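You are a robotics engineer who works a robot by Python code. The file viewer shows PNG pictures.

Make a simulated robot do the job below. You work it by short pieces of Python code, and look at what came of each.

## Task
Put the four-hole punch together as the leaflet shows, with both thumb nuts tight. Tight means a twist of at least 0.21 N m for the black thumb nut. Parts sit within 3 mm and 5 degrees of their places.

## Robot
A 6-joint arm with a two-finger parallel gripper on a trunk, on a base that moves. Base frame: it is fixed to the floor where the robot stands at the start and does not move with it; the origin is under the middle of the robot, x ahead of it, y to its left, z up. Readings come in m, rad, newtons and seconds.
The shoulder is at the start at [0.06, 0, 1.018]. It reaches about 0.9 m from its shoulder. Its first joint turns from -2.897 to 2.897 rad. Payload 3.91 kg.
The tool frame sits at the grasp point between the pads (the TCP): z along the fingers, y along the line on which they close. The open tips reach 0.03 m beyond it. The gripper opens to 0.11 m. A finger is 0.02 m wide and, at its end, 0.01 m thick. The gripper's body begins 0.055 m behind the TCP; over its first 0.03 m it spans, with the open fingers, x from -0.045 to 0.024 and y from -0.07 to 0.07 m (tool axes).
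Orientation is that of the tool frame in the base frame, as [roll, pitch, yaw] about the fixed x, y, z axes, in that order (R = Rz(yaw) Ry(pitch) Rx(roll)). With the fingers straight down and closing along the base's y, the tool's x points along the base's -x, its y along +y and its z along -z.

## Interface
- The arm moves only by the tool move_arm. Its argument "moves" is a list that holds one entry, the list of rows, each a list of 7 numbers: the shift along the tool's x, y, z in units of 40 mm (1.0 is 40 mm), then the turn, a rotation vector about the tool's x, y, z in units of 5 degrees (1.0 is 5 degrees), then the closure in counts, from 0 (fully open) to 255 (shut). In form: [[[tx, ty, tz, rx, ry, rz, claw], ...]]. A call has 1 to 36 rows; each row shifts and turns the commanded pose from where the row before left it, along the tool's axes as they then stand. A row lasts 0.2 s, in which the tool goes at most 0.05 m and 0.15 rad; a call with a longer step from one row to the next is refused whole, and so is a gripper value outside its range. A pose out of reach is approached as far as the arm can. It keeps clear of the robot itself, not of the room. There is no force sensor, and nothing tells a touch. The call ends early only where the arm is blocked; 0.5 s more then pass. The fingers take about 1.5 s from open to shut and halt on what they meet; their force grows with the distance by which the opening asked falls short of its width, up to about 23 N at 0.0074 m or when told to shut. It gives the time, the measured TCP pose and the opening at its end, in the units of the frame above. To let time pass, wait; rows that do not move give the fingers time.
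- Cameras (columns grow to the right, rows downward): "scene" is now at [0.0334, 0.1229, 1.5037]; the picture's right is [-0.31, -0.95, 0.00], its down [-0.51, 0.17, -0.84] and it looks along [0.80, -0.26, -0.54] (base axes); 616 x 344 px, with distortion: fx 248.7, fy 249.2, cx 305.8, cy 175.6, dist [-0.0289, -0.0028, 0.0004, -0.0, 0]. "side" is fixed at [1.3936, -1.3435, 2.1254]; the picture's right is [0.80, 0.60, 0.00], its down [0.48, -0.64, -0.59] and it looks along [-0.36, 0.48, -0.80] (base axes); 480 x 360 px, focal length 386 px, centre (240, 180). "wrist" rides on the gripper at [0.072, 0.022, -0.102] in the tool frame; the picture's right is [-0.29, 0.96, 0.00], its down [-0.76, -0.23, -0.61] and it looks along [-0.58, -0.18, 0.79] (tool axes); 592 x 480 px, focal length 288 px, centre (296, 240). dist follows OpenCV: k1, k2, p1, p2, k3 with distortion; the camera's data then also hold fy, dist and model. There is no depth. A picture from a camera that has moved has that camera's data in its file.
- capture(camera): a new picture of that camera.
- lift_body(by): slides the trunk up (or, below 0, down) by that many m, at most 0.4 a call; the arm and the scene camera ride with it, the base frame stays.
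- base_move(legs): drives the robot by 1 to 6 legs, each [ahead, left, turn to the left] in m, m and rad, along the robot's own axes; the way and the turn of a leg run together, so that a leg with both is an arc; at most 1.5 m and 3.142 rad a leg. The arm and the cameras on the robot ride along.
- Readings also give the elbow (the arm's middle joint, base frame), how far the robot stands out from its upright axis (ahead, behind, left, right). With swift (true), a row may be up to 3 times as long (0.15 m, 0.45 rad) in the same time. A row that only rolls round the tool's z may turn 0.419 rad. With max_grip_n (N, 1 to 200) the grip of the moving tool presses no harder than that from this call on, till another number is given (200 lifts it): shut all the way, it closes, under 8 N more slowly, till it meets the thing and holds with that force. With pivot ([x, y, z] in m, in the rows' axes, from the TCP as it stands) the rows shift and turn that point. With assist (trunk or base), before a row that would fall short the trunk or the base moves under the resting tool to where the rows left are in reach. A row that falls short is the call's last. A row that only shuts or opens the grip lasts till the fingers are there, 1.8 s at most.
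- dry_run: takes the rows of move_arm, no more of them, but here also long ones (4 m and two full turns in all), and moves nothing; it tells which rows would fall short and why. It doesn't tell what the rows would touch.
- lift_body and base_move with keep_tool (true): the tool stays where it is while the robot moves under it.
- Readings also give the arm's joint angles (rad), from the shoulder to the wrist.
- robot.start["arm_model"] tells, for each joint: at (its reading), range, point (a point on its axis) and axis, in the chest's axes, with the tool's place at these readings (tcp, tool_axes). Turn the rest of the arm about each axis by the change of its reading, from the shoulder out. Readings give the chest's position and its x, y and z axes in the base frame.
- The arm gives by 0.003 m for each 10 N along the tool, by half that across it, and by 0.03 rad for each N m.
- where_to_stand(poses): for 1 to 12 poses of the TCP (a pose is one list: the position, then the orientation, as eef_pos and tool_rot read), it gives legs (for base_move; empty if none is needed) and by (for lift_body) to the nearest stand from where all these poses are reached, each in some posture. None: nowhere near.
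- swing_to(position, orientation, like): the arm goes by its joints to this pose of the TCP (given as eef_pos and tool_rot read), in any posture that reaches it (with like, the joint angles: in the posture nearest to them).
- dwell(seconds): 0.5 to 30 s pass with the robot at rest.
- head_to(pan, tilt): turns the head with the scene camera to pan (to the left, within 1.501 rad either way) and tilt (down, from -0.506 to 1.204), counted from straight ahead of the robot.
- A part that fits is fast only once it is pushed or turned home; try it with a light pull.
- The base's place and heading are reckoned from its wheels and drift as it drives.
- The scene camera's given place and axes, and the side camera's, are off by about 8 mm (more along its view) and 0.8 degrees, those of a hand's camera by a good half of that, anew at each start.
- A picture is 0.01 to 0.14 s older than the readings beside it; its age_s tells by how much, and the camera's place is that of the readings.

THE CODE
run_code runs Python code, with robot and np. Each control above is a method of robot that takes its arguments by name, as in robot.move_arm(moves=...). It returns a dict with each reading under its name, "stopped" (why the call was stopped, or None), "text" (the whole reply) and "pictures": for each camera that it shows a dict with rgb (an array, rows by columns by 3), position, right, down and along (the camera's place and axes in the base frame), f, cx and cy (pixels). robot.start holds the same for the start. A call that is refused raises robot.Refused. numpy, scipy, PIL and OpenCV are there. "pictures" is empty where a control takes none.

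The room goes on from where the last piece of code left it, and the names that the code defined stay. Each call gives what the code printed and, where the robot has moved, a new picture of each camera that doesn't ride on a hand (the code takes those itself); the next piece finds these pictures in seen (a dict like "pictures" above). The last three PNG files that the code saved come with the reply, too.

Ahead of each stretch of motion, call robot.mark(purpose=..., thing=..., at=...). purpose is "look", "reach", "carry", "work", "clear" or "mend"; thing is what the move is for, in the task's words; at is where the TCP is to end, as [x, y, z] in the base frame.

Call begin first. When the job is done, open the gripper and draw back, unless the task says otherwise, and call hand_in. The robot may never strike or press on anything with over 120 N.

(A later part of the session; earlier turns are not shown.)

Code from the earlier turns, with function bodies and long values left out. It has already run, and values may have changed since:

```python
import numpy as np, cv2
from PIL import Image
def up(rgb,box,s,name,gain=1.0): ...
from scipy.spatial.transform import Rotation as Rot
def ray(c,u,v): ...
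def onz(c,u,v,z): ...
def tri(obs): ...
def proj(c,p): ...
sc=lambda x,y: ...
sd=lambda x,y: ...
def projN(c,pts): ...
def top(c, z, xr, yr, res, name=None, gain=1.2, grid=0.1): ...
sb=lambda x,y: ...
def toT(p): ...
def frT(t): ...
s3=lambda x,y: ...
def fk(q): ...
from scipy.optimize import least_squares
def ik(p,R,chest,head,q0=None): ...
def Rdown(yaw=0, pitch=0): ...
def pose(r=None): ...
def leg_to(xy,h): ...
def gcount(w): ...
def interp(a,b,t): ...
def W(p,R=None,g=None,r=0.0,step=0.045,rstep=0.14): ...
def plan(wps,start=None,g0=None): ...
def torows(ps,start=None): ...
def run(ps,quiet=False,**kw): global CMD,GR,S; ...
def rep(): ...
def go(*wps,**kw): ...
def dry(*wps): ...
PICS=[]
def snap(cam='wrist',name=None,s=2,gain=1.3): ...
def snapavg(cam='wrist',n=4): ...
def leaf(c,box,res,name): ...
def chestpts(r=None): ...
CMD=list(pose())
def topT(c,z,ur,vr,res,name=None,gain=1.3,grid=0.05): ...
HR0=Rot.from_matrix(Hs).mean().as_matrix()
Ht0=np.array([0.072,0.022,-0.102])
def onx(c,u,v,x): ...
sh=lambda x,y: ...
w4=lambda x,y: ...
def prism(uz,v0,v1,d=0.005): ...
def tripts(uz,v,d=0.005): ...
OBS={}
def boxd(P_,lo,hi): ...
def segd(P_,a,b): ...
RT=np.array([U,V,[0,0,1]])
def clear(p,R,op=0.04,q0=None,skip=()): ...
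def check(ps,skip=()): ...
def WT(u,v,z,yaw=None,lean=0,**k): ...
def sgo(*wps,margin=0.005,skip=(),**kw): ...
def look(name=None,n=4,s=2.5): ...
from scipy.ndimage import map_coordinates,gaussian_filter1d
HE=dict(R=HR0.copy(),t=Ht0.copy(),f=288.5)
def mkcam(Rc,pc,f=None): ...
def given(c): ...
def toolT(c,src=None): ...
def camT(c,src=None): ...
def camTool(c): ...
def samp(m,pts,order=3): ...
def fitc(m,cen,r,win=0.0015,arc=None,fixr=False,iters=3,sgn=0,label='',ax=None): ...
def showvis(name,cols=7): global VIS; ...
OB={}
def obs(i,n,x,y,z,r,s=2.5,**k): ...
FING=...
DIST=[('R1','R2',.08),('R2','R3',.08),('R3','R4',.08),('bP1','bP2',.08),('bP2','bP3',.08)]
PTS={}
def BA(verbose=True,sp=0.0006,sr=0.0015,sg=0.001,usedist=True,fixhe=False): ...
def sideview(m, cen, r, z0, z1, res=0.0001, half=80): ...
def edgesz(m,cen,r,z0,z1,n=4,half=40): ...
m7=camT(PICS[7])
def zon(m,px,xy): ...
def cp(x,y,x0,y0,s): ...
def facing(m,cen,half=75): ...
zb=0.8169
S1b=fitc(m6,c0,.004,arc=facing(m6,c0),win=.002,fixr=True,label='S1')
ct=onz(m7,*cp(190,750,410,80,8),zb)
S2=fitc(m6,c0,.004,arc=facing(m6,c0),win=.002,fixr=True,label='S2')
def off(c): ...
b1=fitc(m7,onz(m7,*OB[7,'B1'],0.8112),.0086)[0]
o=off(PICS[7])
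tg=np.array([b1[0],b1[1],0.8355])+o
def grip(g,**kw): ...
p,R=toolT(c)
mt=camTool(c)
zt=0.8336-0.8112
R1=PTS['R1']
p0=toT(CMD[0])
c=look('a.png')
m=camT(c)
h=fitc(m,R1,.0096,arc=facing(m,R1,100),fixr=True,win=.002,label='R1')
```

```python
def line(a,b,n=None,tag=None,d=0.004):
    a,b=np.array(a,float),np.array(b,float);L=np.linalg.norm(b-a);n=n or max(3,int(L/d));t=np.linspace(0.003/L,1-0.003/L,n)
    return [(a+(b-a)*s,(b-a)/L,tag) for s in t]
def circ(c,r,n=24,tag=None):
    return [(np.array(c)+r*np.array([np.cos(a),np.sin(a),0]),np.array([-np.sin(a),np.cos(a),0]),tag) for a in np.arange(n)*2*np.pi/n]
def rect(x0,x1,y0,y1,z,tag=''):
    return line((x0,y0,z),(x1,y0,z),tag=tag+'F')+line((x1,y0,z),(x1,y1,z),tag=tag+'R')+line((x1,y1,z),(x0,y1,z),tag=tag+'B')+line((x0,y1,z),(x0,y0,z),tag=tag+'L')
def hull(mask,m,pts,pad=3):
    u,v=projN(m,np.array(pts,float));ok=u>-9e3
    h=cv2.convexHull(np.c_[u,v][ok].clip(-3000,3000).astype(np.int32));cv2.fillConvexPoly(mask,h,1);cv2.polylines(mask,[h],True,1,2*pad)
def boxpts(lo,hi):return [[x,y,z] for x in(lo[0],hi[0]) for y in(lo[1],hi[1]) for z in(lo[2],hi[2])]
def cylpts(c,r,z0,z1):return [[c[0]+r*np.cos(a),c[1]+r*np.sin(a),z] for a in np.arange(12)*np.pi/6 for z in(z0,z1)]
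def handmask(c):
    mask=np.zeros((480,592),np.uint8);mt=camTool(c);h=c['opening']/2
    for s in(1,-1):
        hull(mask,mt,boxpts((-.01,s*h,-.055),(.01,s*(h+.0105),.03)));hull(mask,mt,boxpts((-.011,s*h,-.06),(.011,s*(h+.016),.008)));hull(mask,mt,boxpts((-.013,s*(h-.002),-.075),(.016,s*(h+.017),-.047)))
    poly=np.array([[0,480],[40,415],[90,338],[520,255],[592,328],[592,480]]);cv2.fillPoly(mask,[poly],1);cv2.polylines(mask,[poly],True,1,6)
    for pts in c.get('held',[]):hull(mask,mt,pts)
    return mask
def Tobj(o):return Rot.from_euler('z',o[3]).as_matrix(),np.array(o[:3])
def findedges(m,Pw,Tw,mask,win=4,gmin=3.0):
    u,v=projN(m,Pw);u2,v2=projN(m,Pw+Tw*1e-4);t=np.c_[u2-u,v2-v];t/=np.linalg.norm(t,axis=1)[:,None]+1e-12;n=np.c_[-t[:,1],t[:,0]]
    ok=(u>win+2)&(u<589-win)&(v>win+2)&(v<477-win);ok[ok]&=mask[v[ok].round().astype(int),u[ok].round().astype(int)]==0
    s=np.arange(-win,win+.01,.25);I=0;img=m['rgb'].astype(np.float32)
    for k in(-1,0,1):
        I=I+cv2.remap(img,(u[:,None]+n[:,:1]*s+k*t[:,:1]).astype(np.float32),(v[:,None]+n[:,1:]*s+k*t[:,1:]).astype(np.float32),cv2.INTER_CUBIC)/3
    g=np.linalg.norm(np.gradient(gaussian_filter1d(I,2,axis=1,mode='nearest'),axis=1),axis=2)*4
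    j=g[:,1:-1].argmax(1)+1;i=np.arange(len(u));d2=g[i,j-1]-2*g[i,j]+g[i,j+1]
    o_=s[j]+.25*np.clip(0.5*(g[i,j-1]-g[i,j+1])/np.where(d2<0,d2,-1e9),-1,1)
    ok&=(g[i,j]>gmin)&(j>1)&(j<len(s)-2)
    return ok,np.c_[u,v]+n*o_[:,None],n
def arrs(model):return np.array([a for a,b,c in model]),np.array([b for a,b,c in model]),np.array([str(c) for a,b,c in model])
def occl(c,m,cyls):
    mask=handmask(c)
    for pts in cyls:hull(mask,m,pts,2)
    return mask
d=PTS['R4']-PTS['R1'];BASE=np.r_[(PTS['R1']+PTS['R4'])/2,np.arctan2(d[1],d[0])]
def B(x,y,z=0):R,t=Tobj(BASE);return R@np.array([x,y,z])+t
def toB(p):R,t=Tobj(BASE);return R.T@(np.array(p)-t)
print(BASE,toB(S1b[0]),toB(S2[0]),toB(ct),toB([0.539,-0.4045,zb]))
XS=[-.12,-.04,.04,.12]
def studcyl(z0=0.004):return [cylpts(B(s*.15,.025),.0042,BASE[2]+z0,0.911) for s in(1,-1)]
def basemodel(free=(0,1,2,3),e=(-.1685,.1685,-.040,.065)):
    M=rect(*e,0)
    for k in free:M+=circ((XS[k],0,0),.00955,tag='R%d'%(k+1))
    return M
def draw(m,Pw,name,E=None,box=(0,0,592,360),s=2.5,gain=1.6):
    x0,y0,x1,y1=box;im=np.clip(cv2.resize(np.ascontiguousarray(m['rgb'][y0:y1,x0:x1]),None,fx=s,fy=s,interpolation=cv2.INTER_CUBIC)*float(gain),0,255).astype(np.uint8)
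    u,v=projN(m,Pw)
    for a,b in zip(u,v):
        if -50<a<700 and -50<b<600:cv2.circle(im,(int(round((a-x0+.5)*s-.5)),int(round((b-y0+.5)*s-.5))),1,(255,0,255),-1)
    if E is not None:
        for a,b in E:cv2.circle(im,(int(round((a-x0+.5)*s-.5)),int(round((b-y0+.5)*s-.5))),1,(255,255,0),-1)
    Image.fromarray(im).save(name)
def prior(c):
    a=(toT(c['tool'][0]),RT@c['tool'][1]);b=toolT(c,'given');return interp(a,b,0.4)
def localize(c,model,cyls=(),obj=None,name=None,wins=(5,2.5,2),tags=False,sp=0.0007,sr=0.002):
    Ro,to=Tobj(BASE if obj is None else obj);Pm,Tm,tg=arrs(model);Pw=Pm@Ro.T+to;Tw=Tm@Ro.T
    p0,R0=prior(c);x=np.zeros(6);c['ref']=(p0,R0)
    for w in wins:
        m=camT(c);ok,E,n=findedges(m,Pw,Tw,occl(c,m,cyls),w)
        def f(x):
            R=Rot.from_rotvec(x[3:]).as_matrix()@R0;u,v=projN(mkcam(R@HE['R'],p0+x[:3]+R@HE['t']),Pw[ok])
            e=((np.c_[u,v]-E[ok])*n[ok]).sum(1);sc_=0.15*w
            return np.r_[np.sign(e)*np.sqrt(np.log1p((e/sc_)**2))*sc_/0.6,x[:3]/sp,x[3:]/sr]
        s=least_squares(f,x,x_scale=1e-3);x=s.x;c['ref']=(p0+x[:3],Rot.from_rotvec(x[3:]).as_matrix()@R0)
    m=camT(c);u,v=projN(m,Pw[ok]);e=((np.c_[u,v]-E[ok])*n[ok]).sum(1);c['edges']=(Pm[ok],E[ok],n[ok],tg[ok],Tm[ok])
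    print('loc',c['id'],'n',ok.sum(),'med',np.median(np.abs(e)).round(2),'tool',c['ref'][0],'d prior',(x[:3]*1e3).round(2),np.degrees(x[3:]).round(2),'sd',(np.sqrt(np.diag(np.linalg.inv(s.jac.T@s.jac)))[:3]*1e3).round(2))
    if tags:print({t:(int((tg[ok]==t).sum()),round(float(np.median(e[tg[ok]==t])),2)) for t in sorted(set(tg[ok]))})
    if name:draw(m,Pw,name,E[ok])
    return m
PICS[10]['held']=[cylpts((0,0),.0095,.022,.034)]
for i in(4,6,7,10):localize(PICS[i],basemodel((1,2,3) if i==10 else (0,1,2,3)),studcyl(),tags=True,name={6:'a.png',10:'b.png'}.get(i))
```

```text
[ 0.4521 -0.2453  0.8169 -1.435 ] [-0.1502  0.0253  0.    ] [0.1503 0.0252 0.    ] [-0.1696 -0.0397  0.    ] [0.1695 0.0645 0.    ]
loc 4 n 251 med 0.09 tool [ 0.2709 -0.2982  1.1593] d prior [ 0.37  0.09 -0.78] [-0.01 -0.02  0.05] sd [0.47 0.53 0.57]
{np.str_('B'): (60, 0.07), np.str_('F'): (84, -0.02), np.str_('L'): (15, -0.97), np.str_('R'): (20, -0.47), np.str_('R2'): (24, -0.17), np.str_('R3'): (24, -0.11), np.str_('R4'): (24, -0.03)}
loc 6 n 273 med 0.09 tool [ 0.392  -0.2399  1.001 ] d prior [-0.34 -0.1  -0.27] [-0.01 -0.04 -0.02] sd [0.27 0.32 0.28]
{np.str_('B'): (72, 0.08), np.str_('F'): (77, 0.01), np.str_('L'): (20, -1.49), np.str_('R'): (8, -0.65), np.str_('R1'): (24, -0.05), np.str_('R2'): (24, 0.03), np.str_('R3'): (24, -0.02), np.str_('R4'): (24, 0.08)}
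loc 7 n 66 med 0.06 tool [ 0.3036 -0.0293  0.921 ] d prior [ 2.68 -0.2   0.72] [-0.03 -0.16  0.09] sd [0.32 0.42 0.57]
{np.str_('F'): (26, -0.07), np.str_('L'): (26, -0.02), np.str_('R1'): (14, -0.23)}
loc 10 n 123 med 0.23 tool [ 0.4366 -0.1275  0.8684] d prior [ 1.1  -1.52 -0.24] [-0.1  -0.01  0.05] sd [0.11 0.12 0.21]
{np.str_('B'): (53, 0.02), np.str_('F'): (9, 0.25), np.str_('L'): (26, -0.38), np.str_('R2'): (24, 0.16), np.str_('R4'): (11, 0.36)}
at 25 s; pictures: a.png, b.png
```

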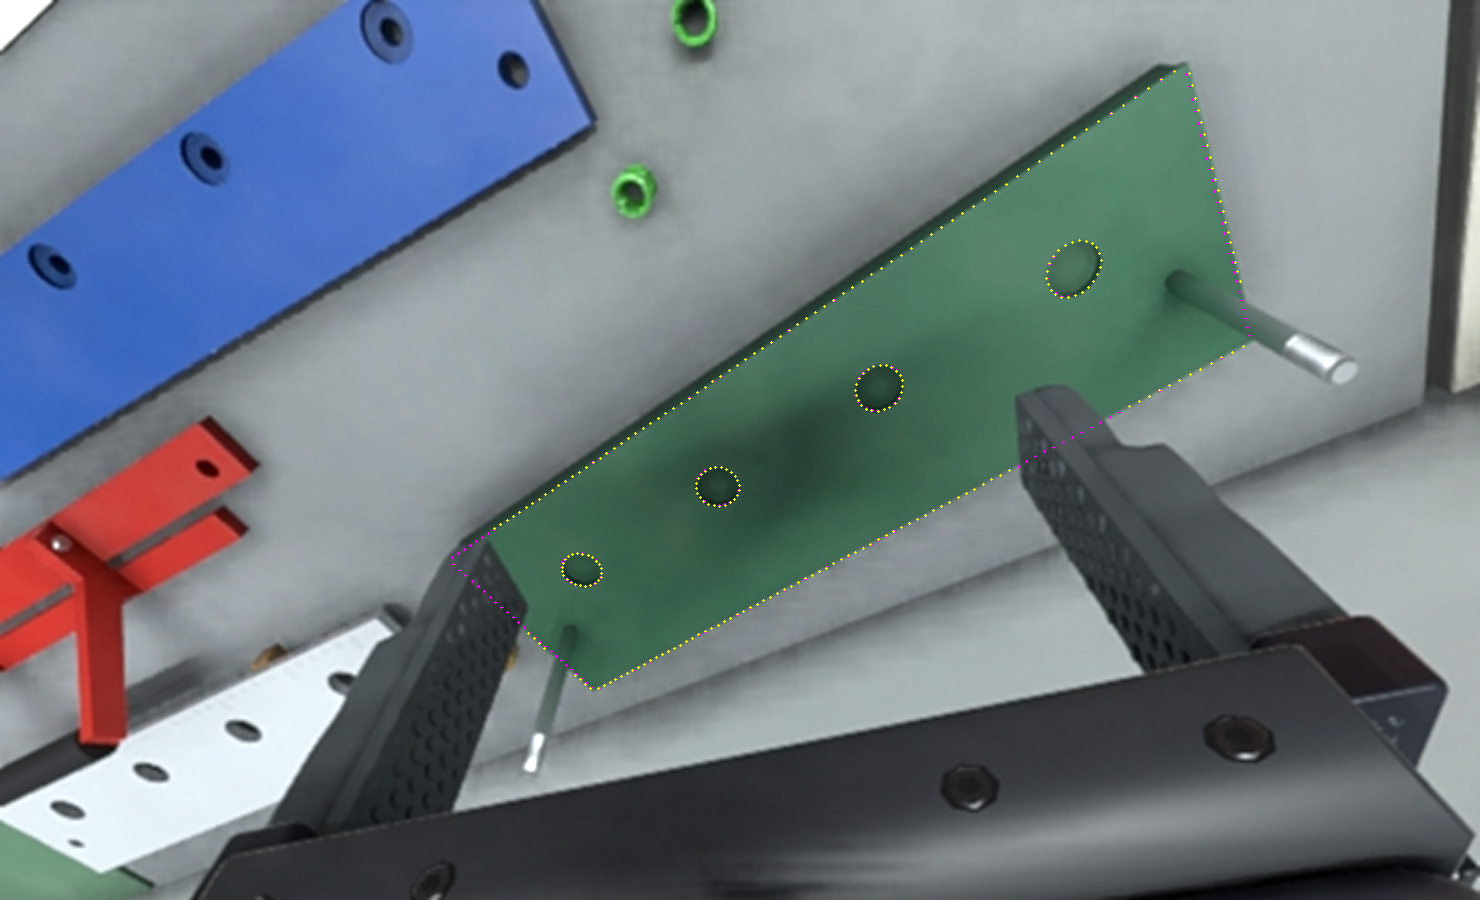

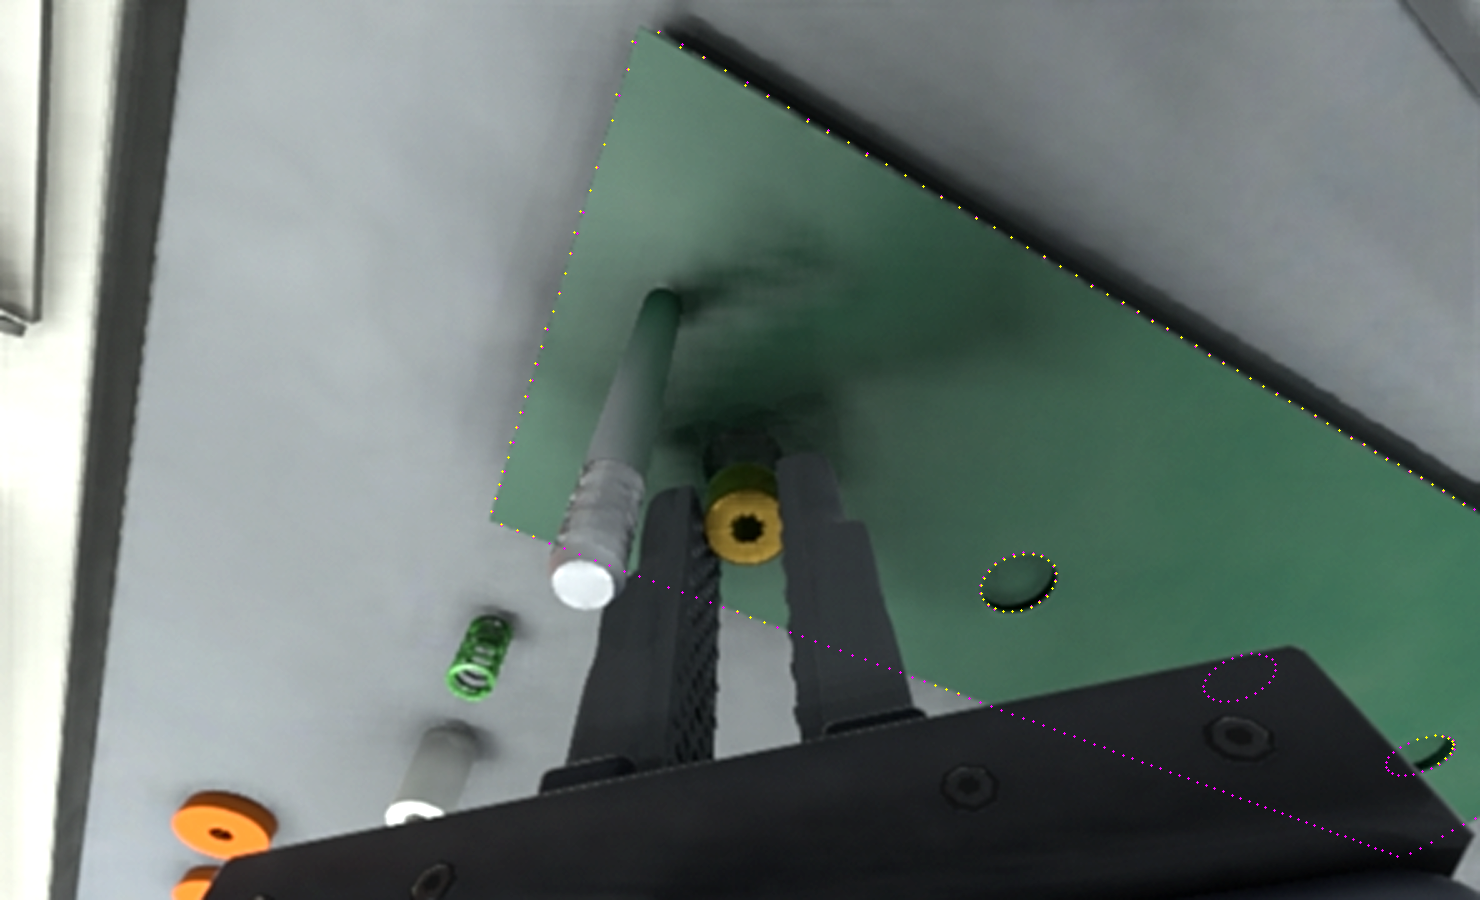

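```python
def vrect(cam,x0,x1,y0,y1,z,th,tag='',obj=None,minpx=7):
    Ro,to=Tobj(BASE if obj is None else obj);cb=Ro.T@(cam['position']-to);M=[]
    for p,t,g in rect(x0,x1,y0,y1,z,tag):
        nout=np.array([t[1],-t[0],0])
        if (cb-p)@nout>0:
            a=proj(cam,Ro@p+to);b=proj(cam,Ro@(p-[0,0,th])+to);tt=proj(cam,Ro@(p+t*1e-3)+to)-a;tt/=np.linalg.norm(tt)
            if abs((b-a)[0]*tt[1]-(b-a)[1]*tt[0])<minpx:continue
        M.append((p,t,g))
    return M
def basemodel(c,free=(0,1,2,3)):
    M=vrect(camT(c),-.17,.17,-.04,.065,0,.016,minpx=7)
    for k in free:M+=circ((XS[k],0,0),.00955,tag='R%d'%(k+1))
    return M
def BA2(ids,verbose=True,sp=0.0006,sr=0.0015,sg=0.0007):
    global BASE
    names=sorted({n for i,n in OB if i in ids and n not in('R1','R2','R3','R4') and sum(1 for j,k in OB if k==n and j in ids)>1})
    X0=[tri([(camT(PICS[i]),*OB[i,n]) for i in ids if (i,n) in OB])[0] for n in names]
    T0={i:(toT(PICS[i]['tool'][0]),RT@PICS[i]['tool'][1]) for i in ids};G0={i:toolT(PICS[i],'given') for i in ids}
    byp={i:[k for k,n in enumerate(names) if (i,n) in OB] for i in ids};pxs={i:np.array([OB[i,names[k]] for k in byp[i]]).reshape(-1,2) for i in ids}
    FP=np.array([a for a,b in FING]);FX=np.array([b for a,b in FING]);B0=BASE.copy();N0=13
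    def unpack(x):return Rot.from_rotvec(x[:3]).as_matrix()@HR0,Ht0+x[3:6],288.5+x[6]*1e3,B0+x[9:13],x[N0:N0+6*len(ids)].reshape(-1,6),x[N0+6*len(ids):].reshape(-1,3)
    def f(x,det=False):
        R,t,ff,Bs,dp,X=unpack(x);res=[];dd={};Ro,to=Tobj(Bs)
        for k,i in enumerate(ids):
            Rt=Rot.from_rotvec(dp[k,3:]).as_matrix()@T0[i][1];p=T0[i][0]+dp[k,:3];m=mkcam(Rt@R,p+Rt@t,ff)
            e=np.array(projN(m,X[byp[i]])).T-pxs[i];dd[i]=[e.round(1).ravel()]
            res+=[e.ravel()/0.25,dp[k,:3]/sp,dp[k,3:]/sr,(p-G0[i][0])/sg,Rot.from_matrix(Rt@G0[i][1].T).as_rotvec()/sr]
            if 'edges' in PICS[i]:
                Pm,E,n,tg,Tm=PICS[i]['edges'];e=((np.array(projN(m,Pm@Ro.T+to)).T-E)*n).sum(1);res.append(np.sign(e)*np.sqrt(np.log1p((e/.4)**2))*.4/.6);dd[i].append(np.median(np.abs(e)).round(2))
        e=np.array(projN(mkcam(R,t,ff),FP*[1+x[8]*100,1,1]+[0,0,x[7]])).T-FX;dd['f']=e
        res+=[e.ravel()/0.5,x[:3]/0.006,x[3:6]/0.003,[x[6]*1e3/0.3,x[7]/0.0005,x[8]/0.0004]]
        res.append([(np.linalg.norm(X[names.index(a)]-X[names.index(b)])-d)/0.0001 for a,b,d in DIST if a in names and b in names])
        return dd if det else np.concatenate(res)
    s=least_squares(f,np.r_[np.zeros(N0+6*len(ids)),np.ravel(X0)],x_scale=1e-3,loss='soft_l1',f_scale=2)
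    R,t,ff,BASE,dp,X=unpack(s.x);HE.update(R=R,t=t,f=ff);sd_=np.sqrt(np.diag(np.linalg.inv(s.jac.T@s.jac)))
    for k,i in enumerate(ids):PICS[i]['ref']=(T0[i][0]+dp[k,:3],Rot.from_rotvec(dp[k,3:]).as_matrix()@T0[i][1])
    for n,p in zip(names,X):PTS[n]=p
    print('cost',round(s.cost,1),'rot',np.degrees(s.x[:3]),'+-',np.degrees(sd_[:3]),'t',t,'+-',sd_[3:6]*1e3,'f',round(ff,2),'tip',s.x[7:9]*1e3,'BASE',BASE,sd_[9:12]*1e3)
    if verbose:
        dd=f(s.x,True)
        for k,i in enumerate(ids):print(i,'dp',(dp[k,:3]*1e3).round(2),np.degrees(dp[k,3:]).round(2),'vs given',((PICS[i]['ref'][0]-G0[i][0])*1e3).round(2),dd[i][1:],np.abs(dd[i][0]).max(initial=0))
        print('fing',dd['f'].round(1).ravel())
        print({n:X[k] for k,n in enumerate(names)})
for i in(4,6,7,10):localize(PICS[i],basemodel(PICS[i],(1,2,3) if i==10 else (0,1,2,3)),studcyl())
m=camT(PICS[10]);OB[10,'O1']=fitc(m,onz(m,222/2.5,833/2.5,.808),.0042,label='O1')[2];OB[10,'S1']=fitc(m,onz(m,583/2.5,584/2.5,.911),.003,win=.001,sgn=-1,label='S1')[2]
m=camT(PICS[6]);OB[6,'S1']=fitc(m,onz(m,*cp(1102,632,400,70,8),.911),.003,win=.001,sgn=-1,label='S1')[2]
m=camT(PICS[7]);OB[7,'O1']=fitc(m,onz(m,473/2.5,531/2.5,.808),.0042,label='O1')[2];OB[7,'B1']=fitc(m,b1,.003,label='B1')[2];m=camT(PICS[4]);OB[4,'B1']=fitc(m,b1,.003,label='B1')[2]
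showvis('a.png')
BA2([4,6,7,8,10]);print(toB(PTS['S1']))
```

```text
loc 4 n 168 med 0.1 tool [ 0.2704 -0.2983  1.16  ] d prior [-0.18  0.02 -0.02] [-0.02 -0.02  0.02] sd [0.51 0.53 0.44]
loc 6 n 198 med 0.08 tool [ 0.3918 -0.2399  1.0013] d prior [-0.49 -0.06  0.01] [-0.02 -0.04 -0.02] sd [0.32 0.31 0.22]
loc 7 n 75 med 0.06 tool [ 0.3007 -0.0288  0.9203] d prior [-0.21  0.26  0.01] [-0.03 -0.01  0.04] sd [0.32 0.39 0.52]
loc 10 n 70 med 0.17 tool [ 0.4369 -0.1264  0.8693] d prior [ 1.4  -0.41  0.74] [-0.05 -0.03  0.05] sd [0.2  0.11 0.21]
cost 37.1 rot [-0.0024 -0.2557 -0.2817] +- [0.0548 0.0741 0.1009] t [ 0.0743  0.0204 -0.0995] +- [0.2851 0.2432 0.5876] f 288.38 tip [-0.0661 -0.4426] BASE [ 0.452  -0.2451  0.8173 -1.4336] [0.3798 0.3419 0.6643]
4 dp [ 0.73  0.27 -0.07] [-0.06  0.03  0.  ] vs given [-1.32 -0.58 -0.45] [np.float64(0.08)] 0.1
6 dp [-0.14 -0.12 -0.15] [ 0.   -0.   -0.08] vs given [-1.01  0.19  0.23] [np.float64(0.07)] 0.1
7 dp [-0.21 -0.26  0.18] [ 0.01 -0.   -0.01] vs given [-0.98  0.67 -0.33] [np.float64(0.06)] 0.1
8 dp [-0.05  0.23  0.17] [-0.01 -0.06 -0.01] vs given [ 0.38  0.21 -0.68] [] 0.0
10 dp [ 0.98 -0.93  1.61] [0.03 0.1  0.  ] vs given [ 1.13  0.38 -0.37] [np.float64(0.16)] 0.1
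fing [-0.2 -0.3 -0.   0.2 -0.   0.6 -0.2 -0.1  0.7 -0.4  0.7  0.3 -1.   0.2]
{'B1': array([ 0.2983, -0.0266,  0.8099]), 'O1': array([ 0.1902, -0.0486,  0.805 ]), 'S1': array([ 0.4562, -0.0932,  0.9116]), 'W1': array([ 0.278 , -0.1052,  0.8295]), 'bH1': array([ 0.2961, -0.2753,  0.8121]), 'bP1': array([ 0.2707, -0.3048,  0.8126]), 'bP2': array([ 0.2693, -0.3848,  0.8128]), 'bP3': array([ 0.268 , -0.4648,  0.8128]), 'rH1': array([ 0.3519, -0.4893,  0.8071])}
[-0.1499  0.0249  0.0944]
at 25 s; pictures: a.png
```

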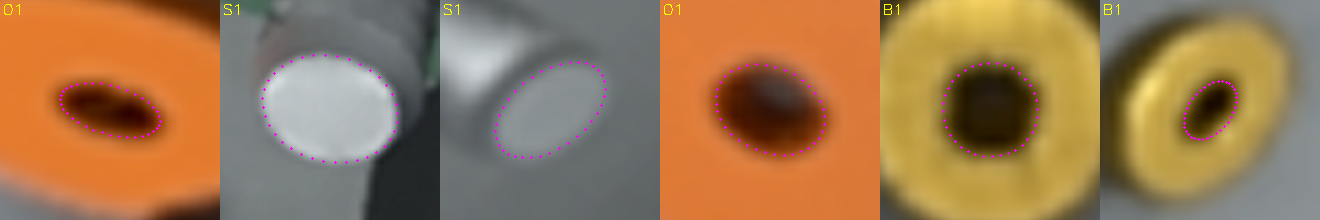

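```python
def vrect(cam,x0,x1,y0,y1,z,th,tag='',obj=None,minpx=7):
    Ro,to=Tobj(BASE if obj is None else obj);cb=Ro.T@(cam['position']-to);M=[]
    for p,t,g in rect(x0,x1,y0,y1,z,tag):
        nout=np.array([t[1],-t[0],0])
        if (cb-p)@nout>0:
            a=proj(cam,Ro@p+to);b=proj(cam,Ro@(p-[0,0,th])+to);tt=proj(cam,Ro@(p+t*1e-3)+to)-a;tt/=np.linalg.norm(tt)
            if 0.6<abs((b-a)[0]*tt[1]-(b-a)[1]*tt[0])<minpx:continue
        M.append((p,t,g))
    return M
print(toB(camT(PICS[10])['position']))
m10=camT(PICS[10]);m7=camT(PICS[7]);m4=camT(PICS[4]);m6=camT(PICS[6])
for m in(m4,m7,m10):print('W1',edgesz(m,PTS['W1'],.0101,0.79,0.81,2))
for m in(m7,m10):print('O1',edgesz(m,PTS['O1'],.0169,0.79,0.815,3))
for m in(m4,m7,camT(PICS[8])):print('B1',edgesz(m,PTS['B1'],.009,0.79,0.815,3))
def wallprof(m,a,b,z0,z1):
    zs=np.arange(z1,z0,-.0001);pts=np.array([[B(*(np.array(a)+(np.array(b)-np.array(a))*t),z-BASE[2]) for t in np.linspace(0,1,40)] for z in zs])
    pr=gaussian_filter1d(samp(m,pts).mean(1),2,axis=0);g=np.linalg.norm(np.gradient(pr,axis=0),axis=1)
    pk=sorted([j for j in range(1,len(g)-1) if g[j]>g[j-1] and g[j]>=g[j+1]],key=lambda j:-g[j])[:3];return [(round(float(zs[j]),4),round(float(g[j]),2)) for j in sorted(pk)]
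print(wallprof(m7,(-.17,-.03),(-.17,.05),.79,.825),wallprof(m4,(-.1,-.04),(.1,-.04),.79,.825),wallprof(m6,(-.1,-.04),(.1,-.04),.79,.825))
up(PICS[9]['rgb'],(0,0,592,360),2.5,'a.png',1.6);up(PICS[10]['rgb'],(170,150,350,300),8,'b.png',2.5)
```

```text
[-0.1543  0.0699  0.1515]
W1 [(0.806, 0.44), (0.7981, 0.91)]
W1 [(0.801, 0.49), (0.7917, 0.36)]
W1 [(0.8, 1.06), (0.7935, 2.46)]
O1 [(0.8047, 4.47), (0.7976, 3.22), (0.7909, 0.39)]
O1 [(0.8123, 3.24), (0.8046, 7.71), (0.7974, 7.04)]
B1 [(0.8132, 1.17), (0.8086, 3.94), (0.7987, 2.52)]
B1 [(0.8105, 4.01), (0.8061, 0.45), (0.7985, 1.3)]
B1 [(0.8123, 0.95), (0.8103, 3.04), (0.7986, 1.73)]
[(0.8173, 3.34), (0.7996, 3.31), (0.7932, 0.65)] [(0.817, 0.99), (0.8081, 0.2), (0.8003, 1.42)] [(0.8168, 0.85), (0.8075, 0.13), (0.8004, 1.09)]
at 25 s; pictures: a.png, b.png
```

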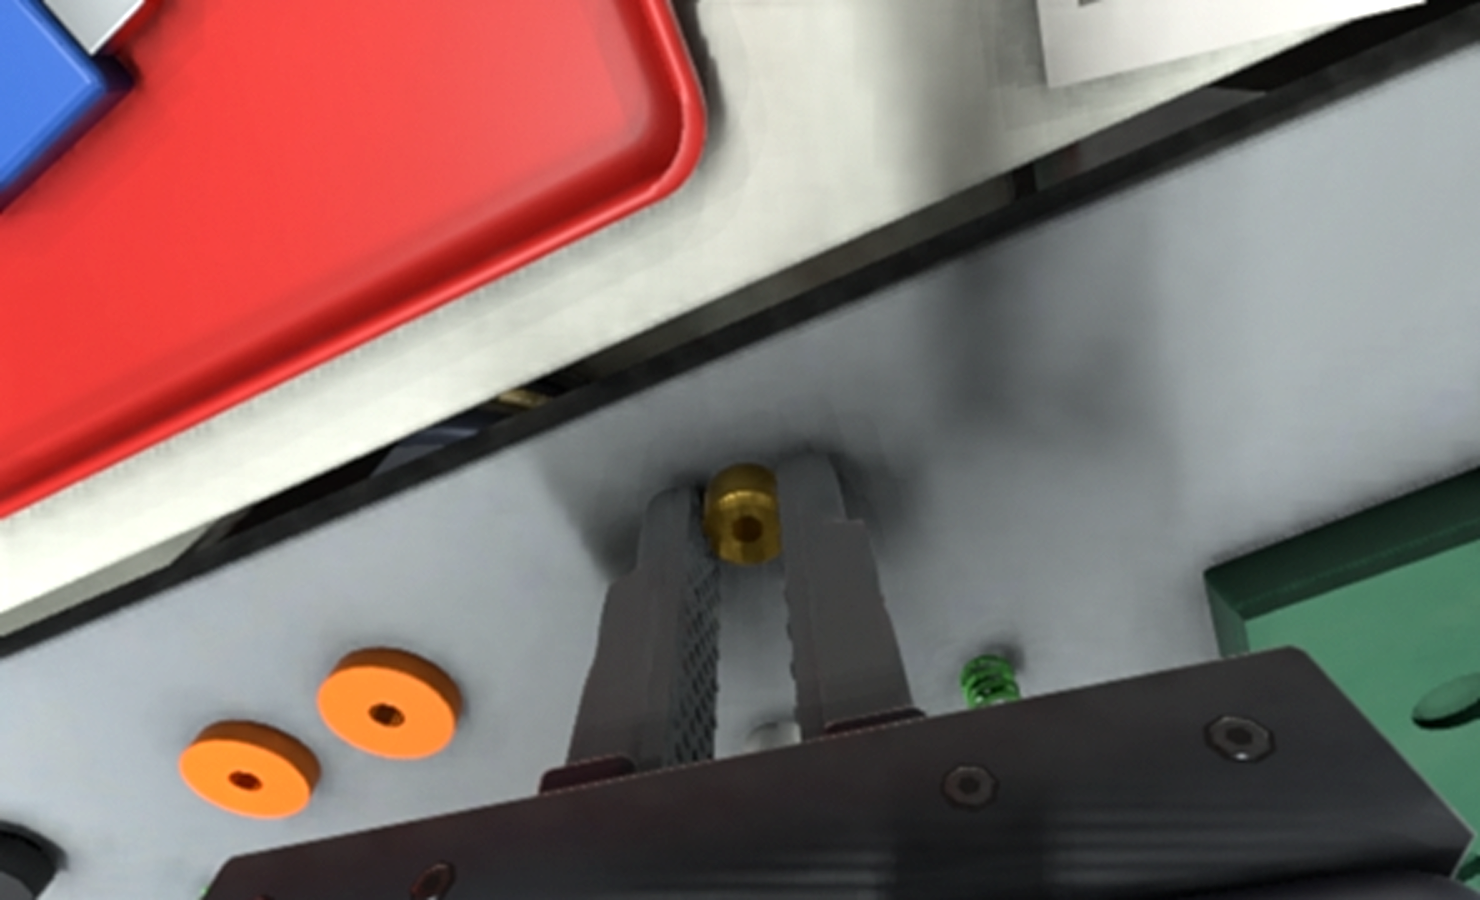

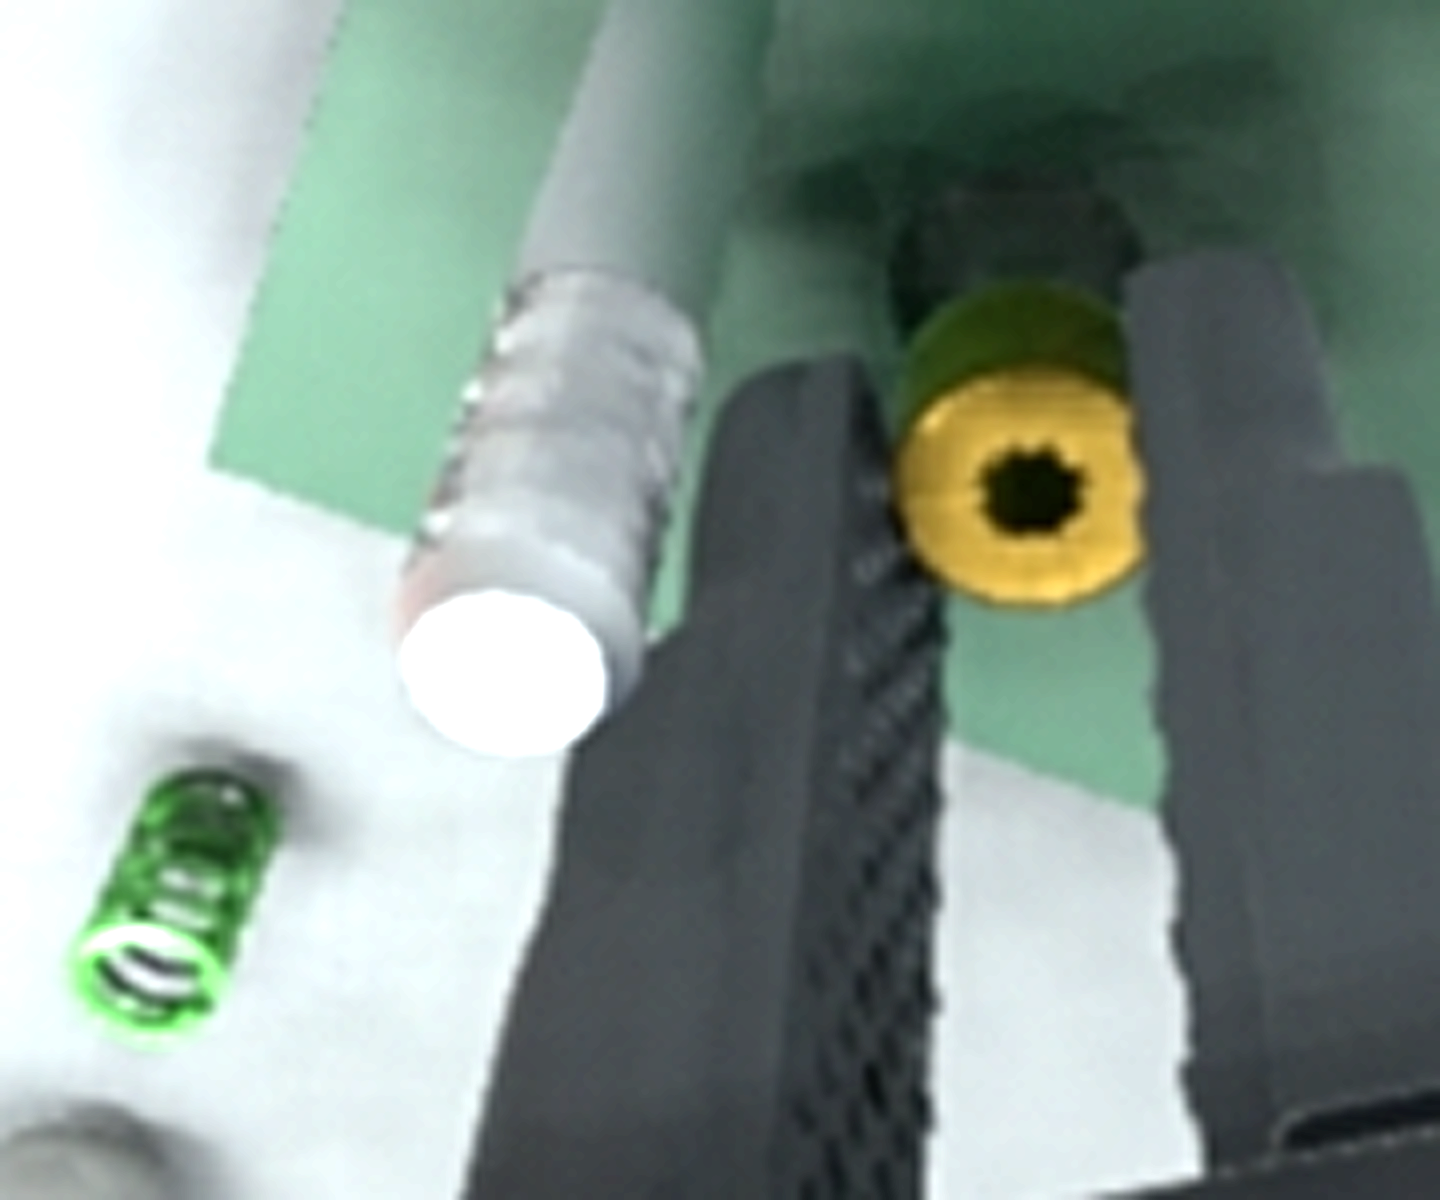

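```python
ZT=0.7988
def aim(c,ptool,target):
    p,R=toolT(c);return toT(CMD[0])+np.array(target)-(p+R@np.array(ptool))
def where(c,ptool):
    p,R=toolT(c);return p+R@np.array(ptool)
c=PICS[10];localize(c,basemodel(c,(1,2,3)),studcyl(),tags=True)
dtop=fitc(camTool(c),[0,0,0.0237],.003)[0];dbot=dtop+[0,0,0.012];print(dtop,(toB(where(c,dbot))-[-.12,0,0])*1e3)
tg=aim(c,dbot,B(-.12,0,0.002))
sgo(WT(*tg,step=0.01))
c=look();c['held']=[cylpts((0,0),.0095,.023,.036)]
m=localize(c,basemodel(c,(1,2,3)),studcyl(),tags=True)
print('die bottom vs pocket',(toB(where(c,dbot))-[-.12,0,0])*1e3,'cmd-actual',off(c)*1e3)
draw(m,np.array([B(*a) for a,b,t in circ((-.12,0,0),.00955)]),'a.png',box=(250,160,350,250),s=10,gain=3)
```

```text
loc 10 n 70 med 0.17 tool [ 0.4365 -0.1264  0.8694] d prior [ 1.01 -0.39  0.78] [-0.02 -0.02  0.04] sd [0.2  0.11 0.22]
{np.str_('F'): (9, 0.03), np.str_('L'): (26, 0.09), np.str_('R2'): (24, 0.1), np.str_('R4'): (11, 0.04)}
[-0.0002 -0.0001  0.0237] [ 0.3559  0.5737 16.4189]
2 rows; ik err 0.0 {'leaf': ('fore', 0.086), 'mailer': ('cam', 0.088), 'wall': ('cam', 0.057), 'stud': ('body', 0.013)} elbow min 0.8 J6 min 1.02 J7 2.7 2.7
t 25.4 T [ 0.4338 -0.126   0.855 ] err mm [-0.5  0.6 -0.6] rot deg [-0.09 -0.05 -0.15] open 0.0158 q [-0.428, 1.321, 0.0, 0.794, 0.0, 1.026, 2.704] chestz 1.1427
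pic 11
loc 11 n 90 med 0.21 tool [ 0.4352 -0.1256  0.8556] d prior [1.43 0.62 0.03] [ 0.   -0.05 -0.  ] sd [0.12 0.11 0.19]
{np.str_('B'): (31, -0.05), np.str_('F'): (7, -0.21), np.str_('L'): (26, 0.17), np.str_('R2'): (24, 0.21), np.str_('R4'): (2, 0.14)}
die bottom vs pocket [-0.6479 -0.5606  2.5972] cmd-actual [-0.9389 -1.0874  0.0266]
at 25 s; pictures: scene, side, a.png
```

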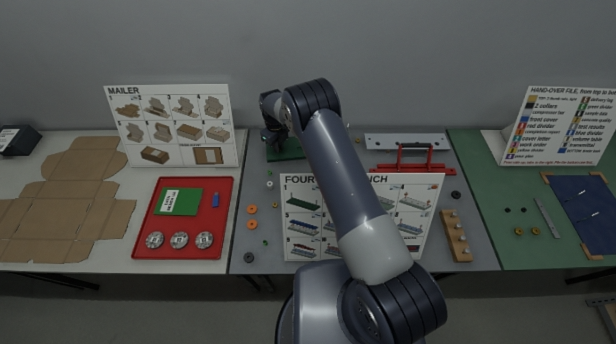

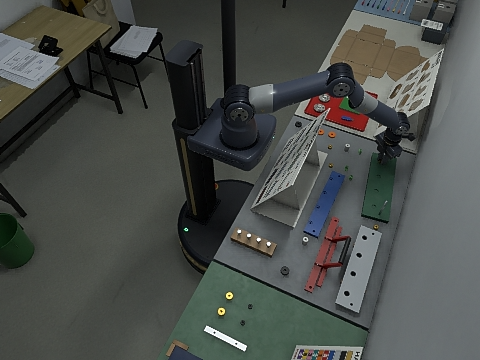

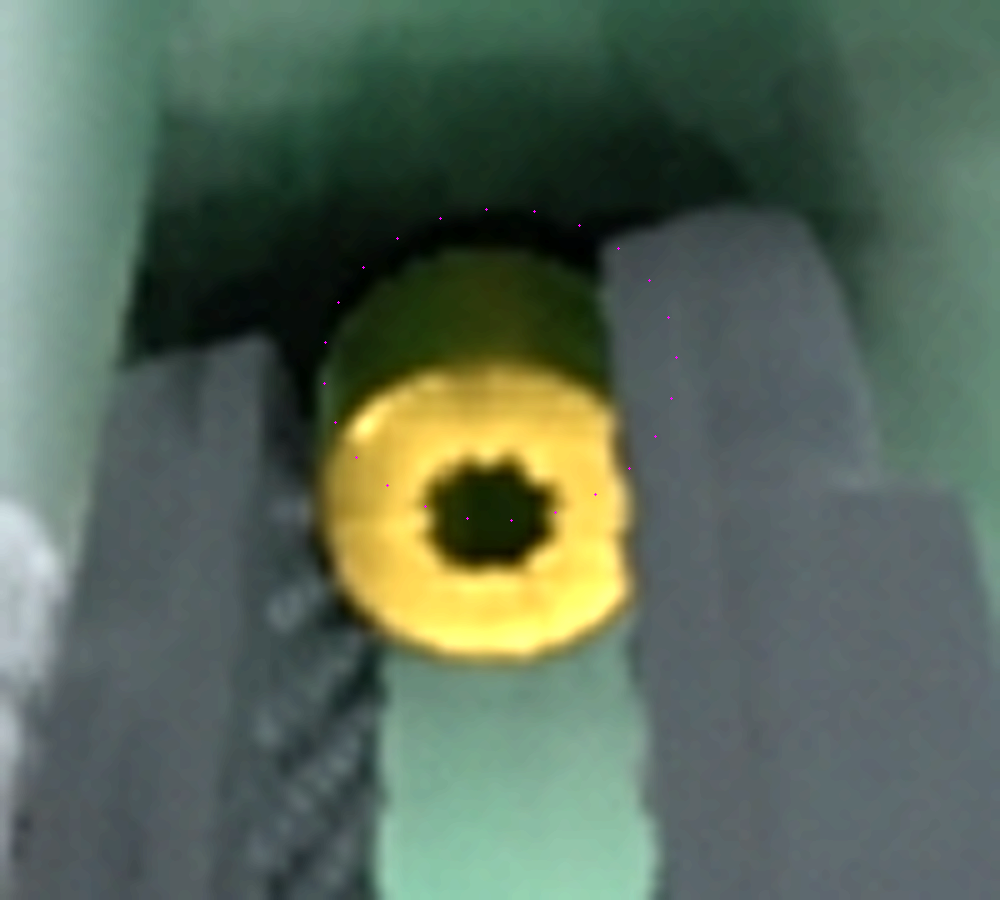

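```python
def vrect(cam,x0,x1,y0,y1,z,th,tag='',obj=None,minpx=7):
    Ro,to=Tobj(BASE if obj is None else obj);cb=Ro.T@(cam['position']-to);M=[]
    for p,t,g in rect(x0,x1,y0,y1,z,tag):
        nout=np.array([t[1],-t[0],0])
        if (cb-p)@nout>0:
            a=proj(cam,Ro@p+to);b=proj(cam,Ro@(p-[0,0,th])+to);tt=proj(cam,Ro@(p+t*1e-3)+to)-a;tt/=np.linalg.norm(tt)
            w=abs((b-a)[0]*tt[1]-(b-a)[1]*tt[0])
            if w<minpx:continue
            M.append((p-[0,0,th],t,g+'b'))
        M.append((p,t,g))
    return M
def sil(cam,cen,r,z0,z1,tag,obj=None,d=0.004):
    Ro,to=Tobj(BASE if obj is None else obj);cb=Ro.T@(cam['position']-to);v=cb[:2]-np.array(cen[:2]);L=np.linalg.norm(v);M=[]
    if L<2*r:return M
    a0=np.arctan2(v[1],v[0]);da=np.arccos(r/L)
    for s,n in((1,'a'),(-1,'b')):
        q=np.array(cen[:2])+r*np.array([np.cos(a0+s*da),np.sin(a0+s*da)]);M+=[(p,t*s,g) for p,t,g in line((*q,z0),(*q,z1),tag=tag+n,d=d)]
    return M
HS=0.0944
def studs(c,z0=0.0,which=(-1,1),topc=True):
    m=camT(c);M=[]
    for s in which:
        M+=sil(m,(s*.15,.025),.004,z0,0.072,'S%d'%s)
        if topc:M+=circ((s*.15,.025,HS),.0030,16,'St%d'%s)
    return M
def basemodel(c,free=(0,1,2,3)):
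    M=vrect(camT(c),-.17,.17,-.04,.065,0,.018,minpx=7)+studs(c)
    for k in free:M+=circ((XS[k],0,0),.00955,tag='R%d'%(k+1))
    return M
for i in(4,6,7,10,11):localize(PICS[i],basemodel(PICS[i],(1,2,3) if i>=10 else (0,1,2,3)),tags=True,name={11:'a.png'}.get(i))
BA2([4,6,7,8,10,11])
for i in(10,11):
    dtop=fitc(camTool(PICS[i]),[0,0,0.0237],.003)[0];dbot=dtop+[0,0,0.012];print(dtop,(toB(where(PICS[i],dbot))-[-.12,0,0])*1e3)
VIS=[]
```

```text
loc 4 n 229 med 0.11 tool [ 0.2704 -0.2983  1.1599] d prior [-0.18 -0.01 -0.16] [-0.03  0.02  0.03] sd [0.49 0.52 0.42]
{np.str_('B'): (63, 0.06), np.str_('L'): (16, -0.03), np.str_('R'): (26, 0.03), np.str_('R2'): (24, -0.15), np.str_('R3'): (24, -0.12), np.str_('R4'): (24, -0.1), np.str_('S1a'): (18, -0.09), np.str_('S1b'): (18, -0.03), np.str_('St1'): (16, -0.59)}
loc 6 n 299 med 0.09 tool [ 0.3917 -0.2398  1.0014] d prior [-0.66 -0.02  0.12] [ 0.   -0.02 -0.05] sd [0.22 0.28 0.18]
{np.str_('B'): (73, 0.06), np.str_('L'): (25, -0.05), np.str_('R'): (13, -0.0), np.str_('R1'): (24, -0.09), np.str_('R2'): (24, 0.0), np.str_('R3'): (24, -0.06), np.str_('R4'): (24, -0.01), np.str_('S-1a'): (18, -0.01), np.str_('S-1b'): (13, 0.2), np.str_('S1a'): (18, 0.18), np.str_('S1b'): (18, 0.15), np.str_('St-1'): (16, 0.13), np.str_('St1'): (9, -1.15)}
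loc 7 n 127 med 0.11 tool [ 0.3003 -0.0289  0.9204] d prior [-0.66  0.2   0.12] [ 0.01 -0.    0.01] sd [0.25 0.35 0.48]
{np.str_('B'): (26, 0.01), np.str_('L'): (25, -0.09), np.str_('Lb'): (26, 0.15), np.str_('R1'): (24, 0.07), np.str_('S-1a'): (14, 0.14), np.str_('S-1b'): (12, 0.08)}
loc 10 n 115 med 0.18 tool [ 0.4366 -0.1264  0.8694] d prior [ 1.1  -0.36  0.82] [-0.02  0.01  0.02] sd [0.13 0.06 0.18]
{np.str_('F'): (11, 0.06), np.str_('L'): (26, 0.14), np.str_('R2'): (24, 0.08), np.str_('R4'): (11, 0.04), np.str_('S-1a'): (18, 0.12), np.str_('S-1b'): (17, 0.13), np.str_('St-1'): (8, 0.04)}
loc 11 n 98 med 0.17 tool [ 0.4356 -0.1255  0.8559] d prior [1.87 0.66 0.39] [ 0.02 -0.01  0.  ] sd [0.14 0.06 0.16]
{np.str_('F'): (9, -0.05), np.str_('L'): (26, 0.17), np.str_('R2'): (24, 0.09), np.str_('R4'): (2, 0.41), np.str_('S-1a'): (17, 0.02), np.str_('S-1b'): (13, 0.18), np.str_('St-1'): (7, 0.14)}
cost 83.9 rot [ 0.0097 -0.2432 -0.2472] +- [0.0437 0.0443 0.0972] t [ 0.0744  0.0205 -0.0997] +- [0.2263 0.2269 0.5827] f 288.37 tip [-0.061  -0.4216] BASE [ 0.4516 -0.2453  0.8172 -1.4342] [0.3373 0.2899 0.6296]
4 dp [ 0.57  0.3  -0.12] [-0.07  0.04  0.01] vs given [-1.48 -0.55 -0.49] [np.float64(0.11)] 0.1
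6 dp [-0.44 -0.29 -0.19] [-0.   -0.   -0.09] vs given [-1.31  0.01  0.19] [np.float64(0.09)] 0.1
7 dp [-0.57 -0.39  0.11] [ 0.01 -0.01 -0.01] vs given [-1.33  0.54 -0.4 ] [np.float64(0.11)] 0.1
8 dp [-0.3   0.24  0.23] [-0.01 -0.06 -0.01] vs given [ 0.13  0.22 -0.62] [] 0.0
10 dp [ 0.66 -1.14  1.51] [ 0.02  0.12 -0.01] vs given [ 0.81  0.17 -0.48] [np.float64(0.17)] 0.1
11 dp [1.43 0.25 0.75] [0.06 0.06 0.02] vs given [ 1.5   0.61 -0.56] [np.float64(0.17)] 0.0
fing [ 0.  -0.2  0.2  0.3 -0.1  0.6 -0.3 -0.   0.8 -0.3  0.9  0.4 -1.1  0.2]
{'B1': array([ 0.2979, -0.0267,  0.8099]), 'O1': array([ 0.1898, -0.0485,  0.8051]), 'S1': array([ 0.4559, -0.0933,  0.9116]), 'W1': array([ 0.2776, -0.1052,  0.8295]), 'bH1': array([ 0.2956, -0.2754,  0.8125]), 'bP1': array([ 0.2702, -0.3048,  0.813 ]), 'bP2': array([ 0.2687, -0.3848,  0.8131]), 'bP3': array([ 0.2674, -0.4648,  0.8132]), 'rH1': array([ 0.3512, -0.4893,  0.8074])}
[-0.0002 -0.0001  0.0237] [ 0.3667  0.5896 16.3863]
[-0.0002 -0.0001  0.0237] [-0.603  -0.1974  2.8237]
at 25 s; pictures: a.png
```

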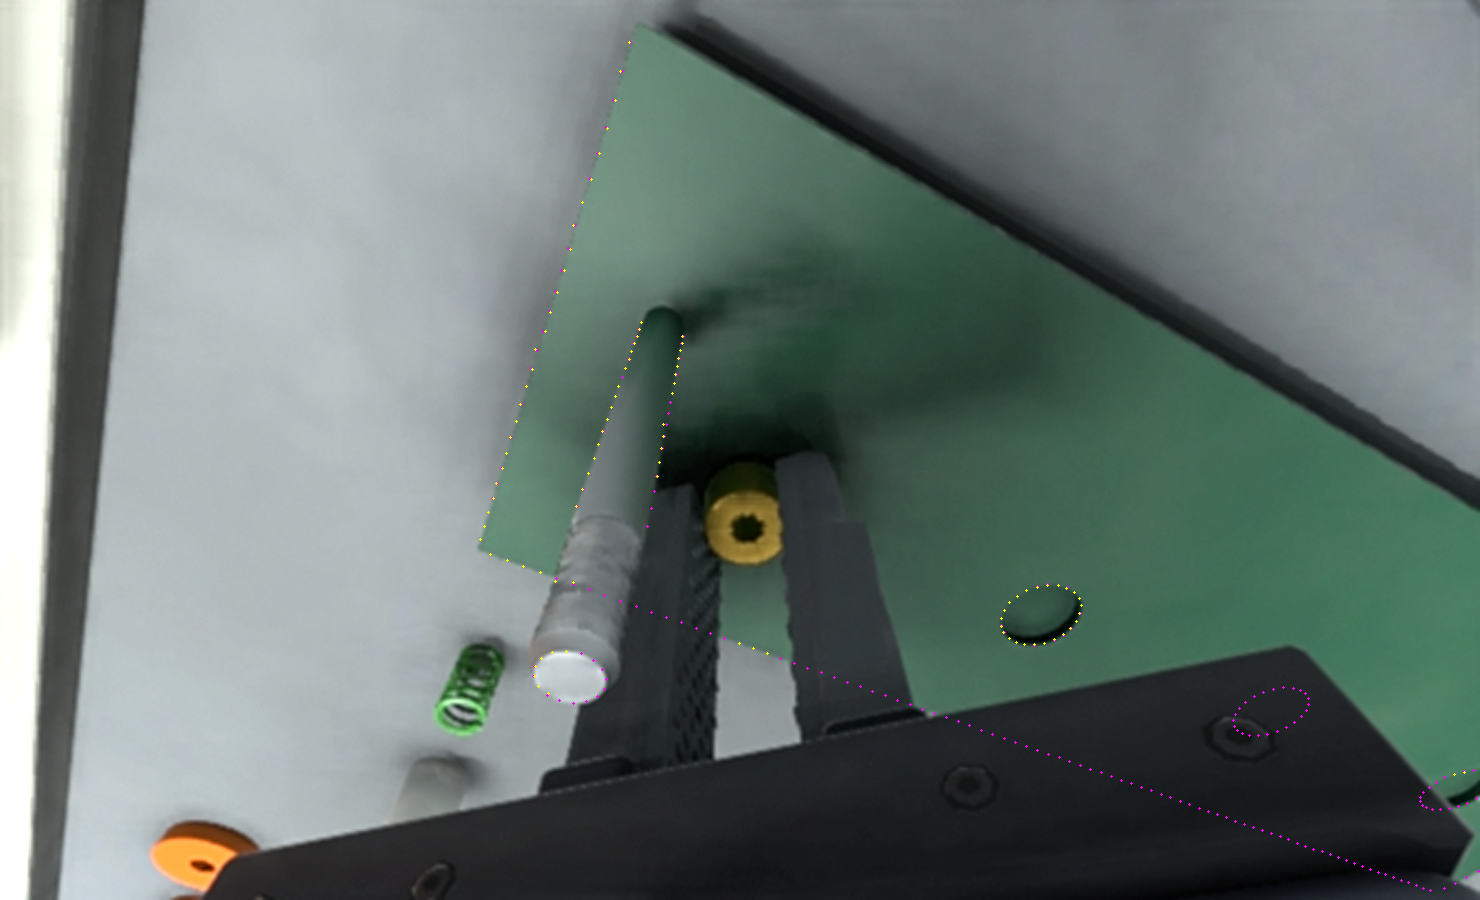

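```python
c=PICS[11]
t1=aim(c,dbot,B(-.12,0,0.001));t2=aim(c,dbot,B(-.12,0,-0.005))
robot.mark(purpose='work',thing='brass die',at=list(frT(t2)))
sgo(WT(*t1),WT(*t2,step=0.003))
c=look();c['held']=[cylpts((0,0),.0095,.023,.036)]
m=localize(c,basemodel(c,(1,2,3)))
d2=fitc(camTool(c),[0,0,0.0237],.003)[0];print(d2)
print('die bottom vs pocket',(toB(where(c,dbot))-[-.12,0,0])*1e3,'cmd-actual',off(c)*1e3)
draw(m,np.array([B(*a) for a,b,t in circ((-.12,0,0),.00955)+circ((-.12,0,0.009),.009)]),'a.png',box=(250,160,350,250),s=10,gain=3)
```

```text
3 rows; ik err 0.0 {'leaf': ('fore', 0.082), 'mailer': ('cam', 0.089), 'wall': ('cam', 0.057), 'stud': ('body', 0.013)} elbow min 0.79 J6 min 1.01 J7 2.7 2.7
t 26.2 T [ 0.4345 -0.1272  0.8507] err mm [-0.1  0.   2.9] rot deg [-0.13  0.11 -0.15] open 0.0158 q [-0.426, 1.333, 0.0, 0.785, 0.0, 1.025, 2.702] chestz 1.1428
pic 12
loc 12 n 99 med 0.16 tool [ 0.4353 -0.1263  0.8505] d prior [-0.11  0.77 -0.3 ] [ 0.   -0.03 -0.01] sd [0.14 0.06 0.15]
[-0.0002 -0.0001  0.0237]
die bottom vs pocket [-0.0565 -0.2217 -2.4572] cmd-actual [-0.7504 -0.9203 -2.7098]
at 26 s; pictures: scene, side, a.png
```

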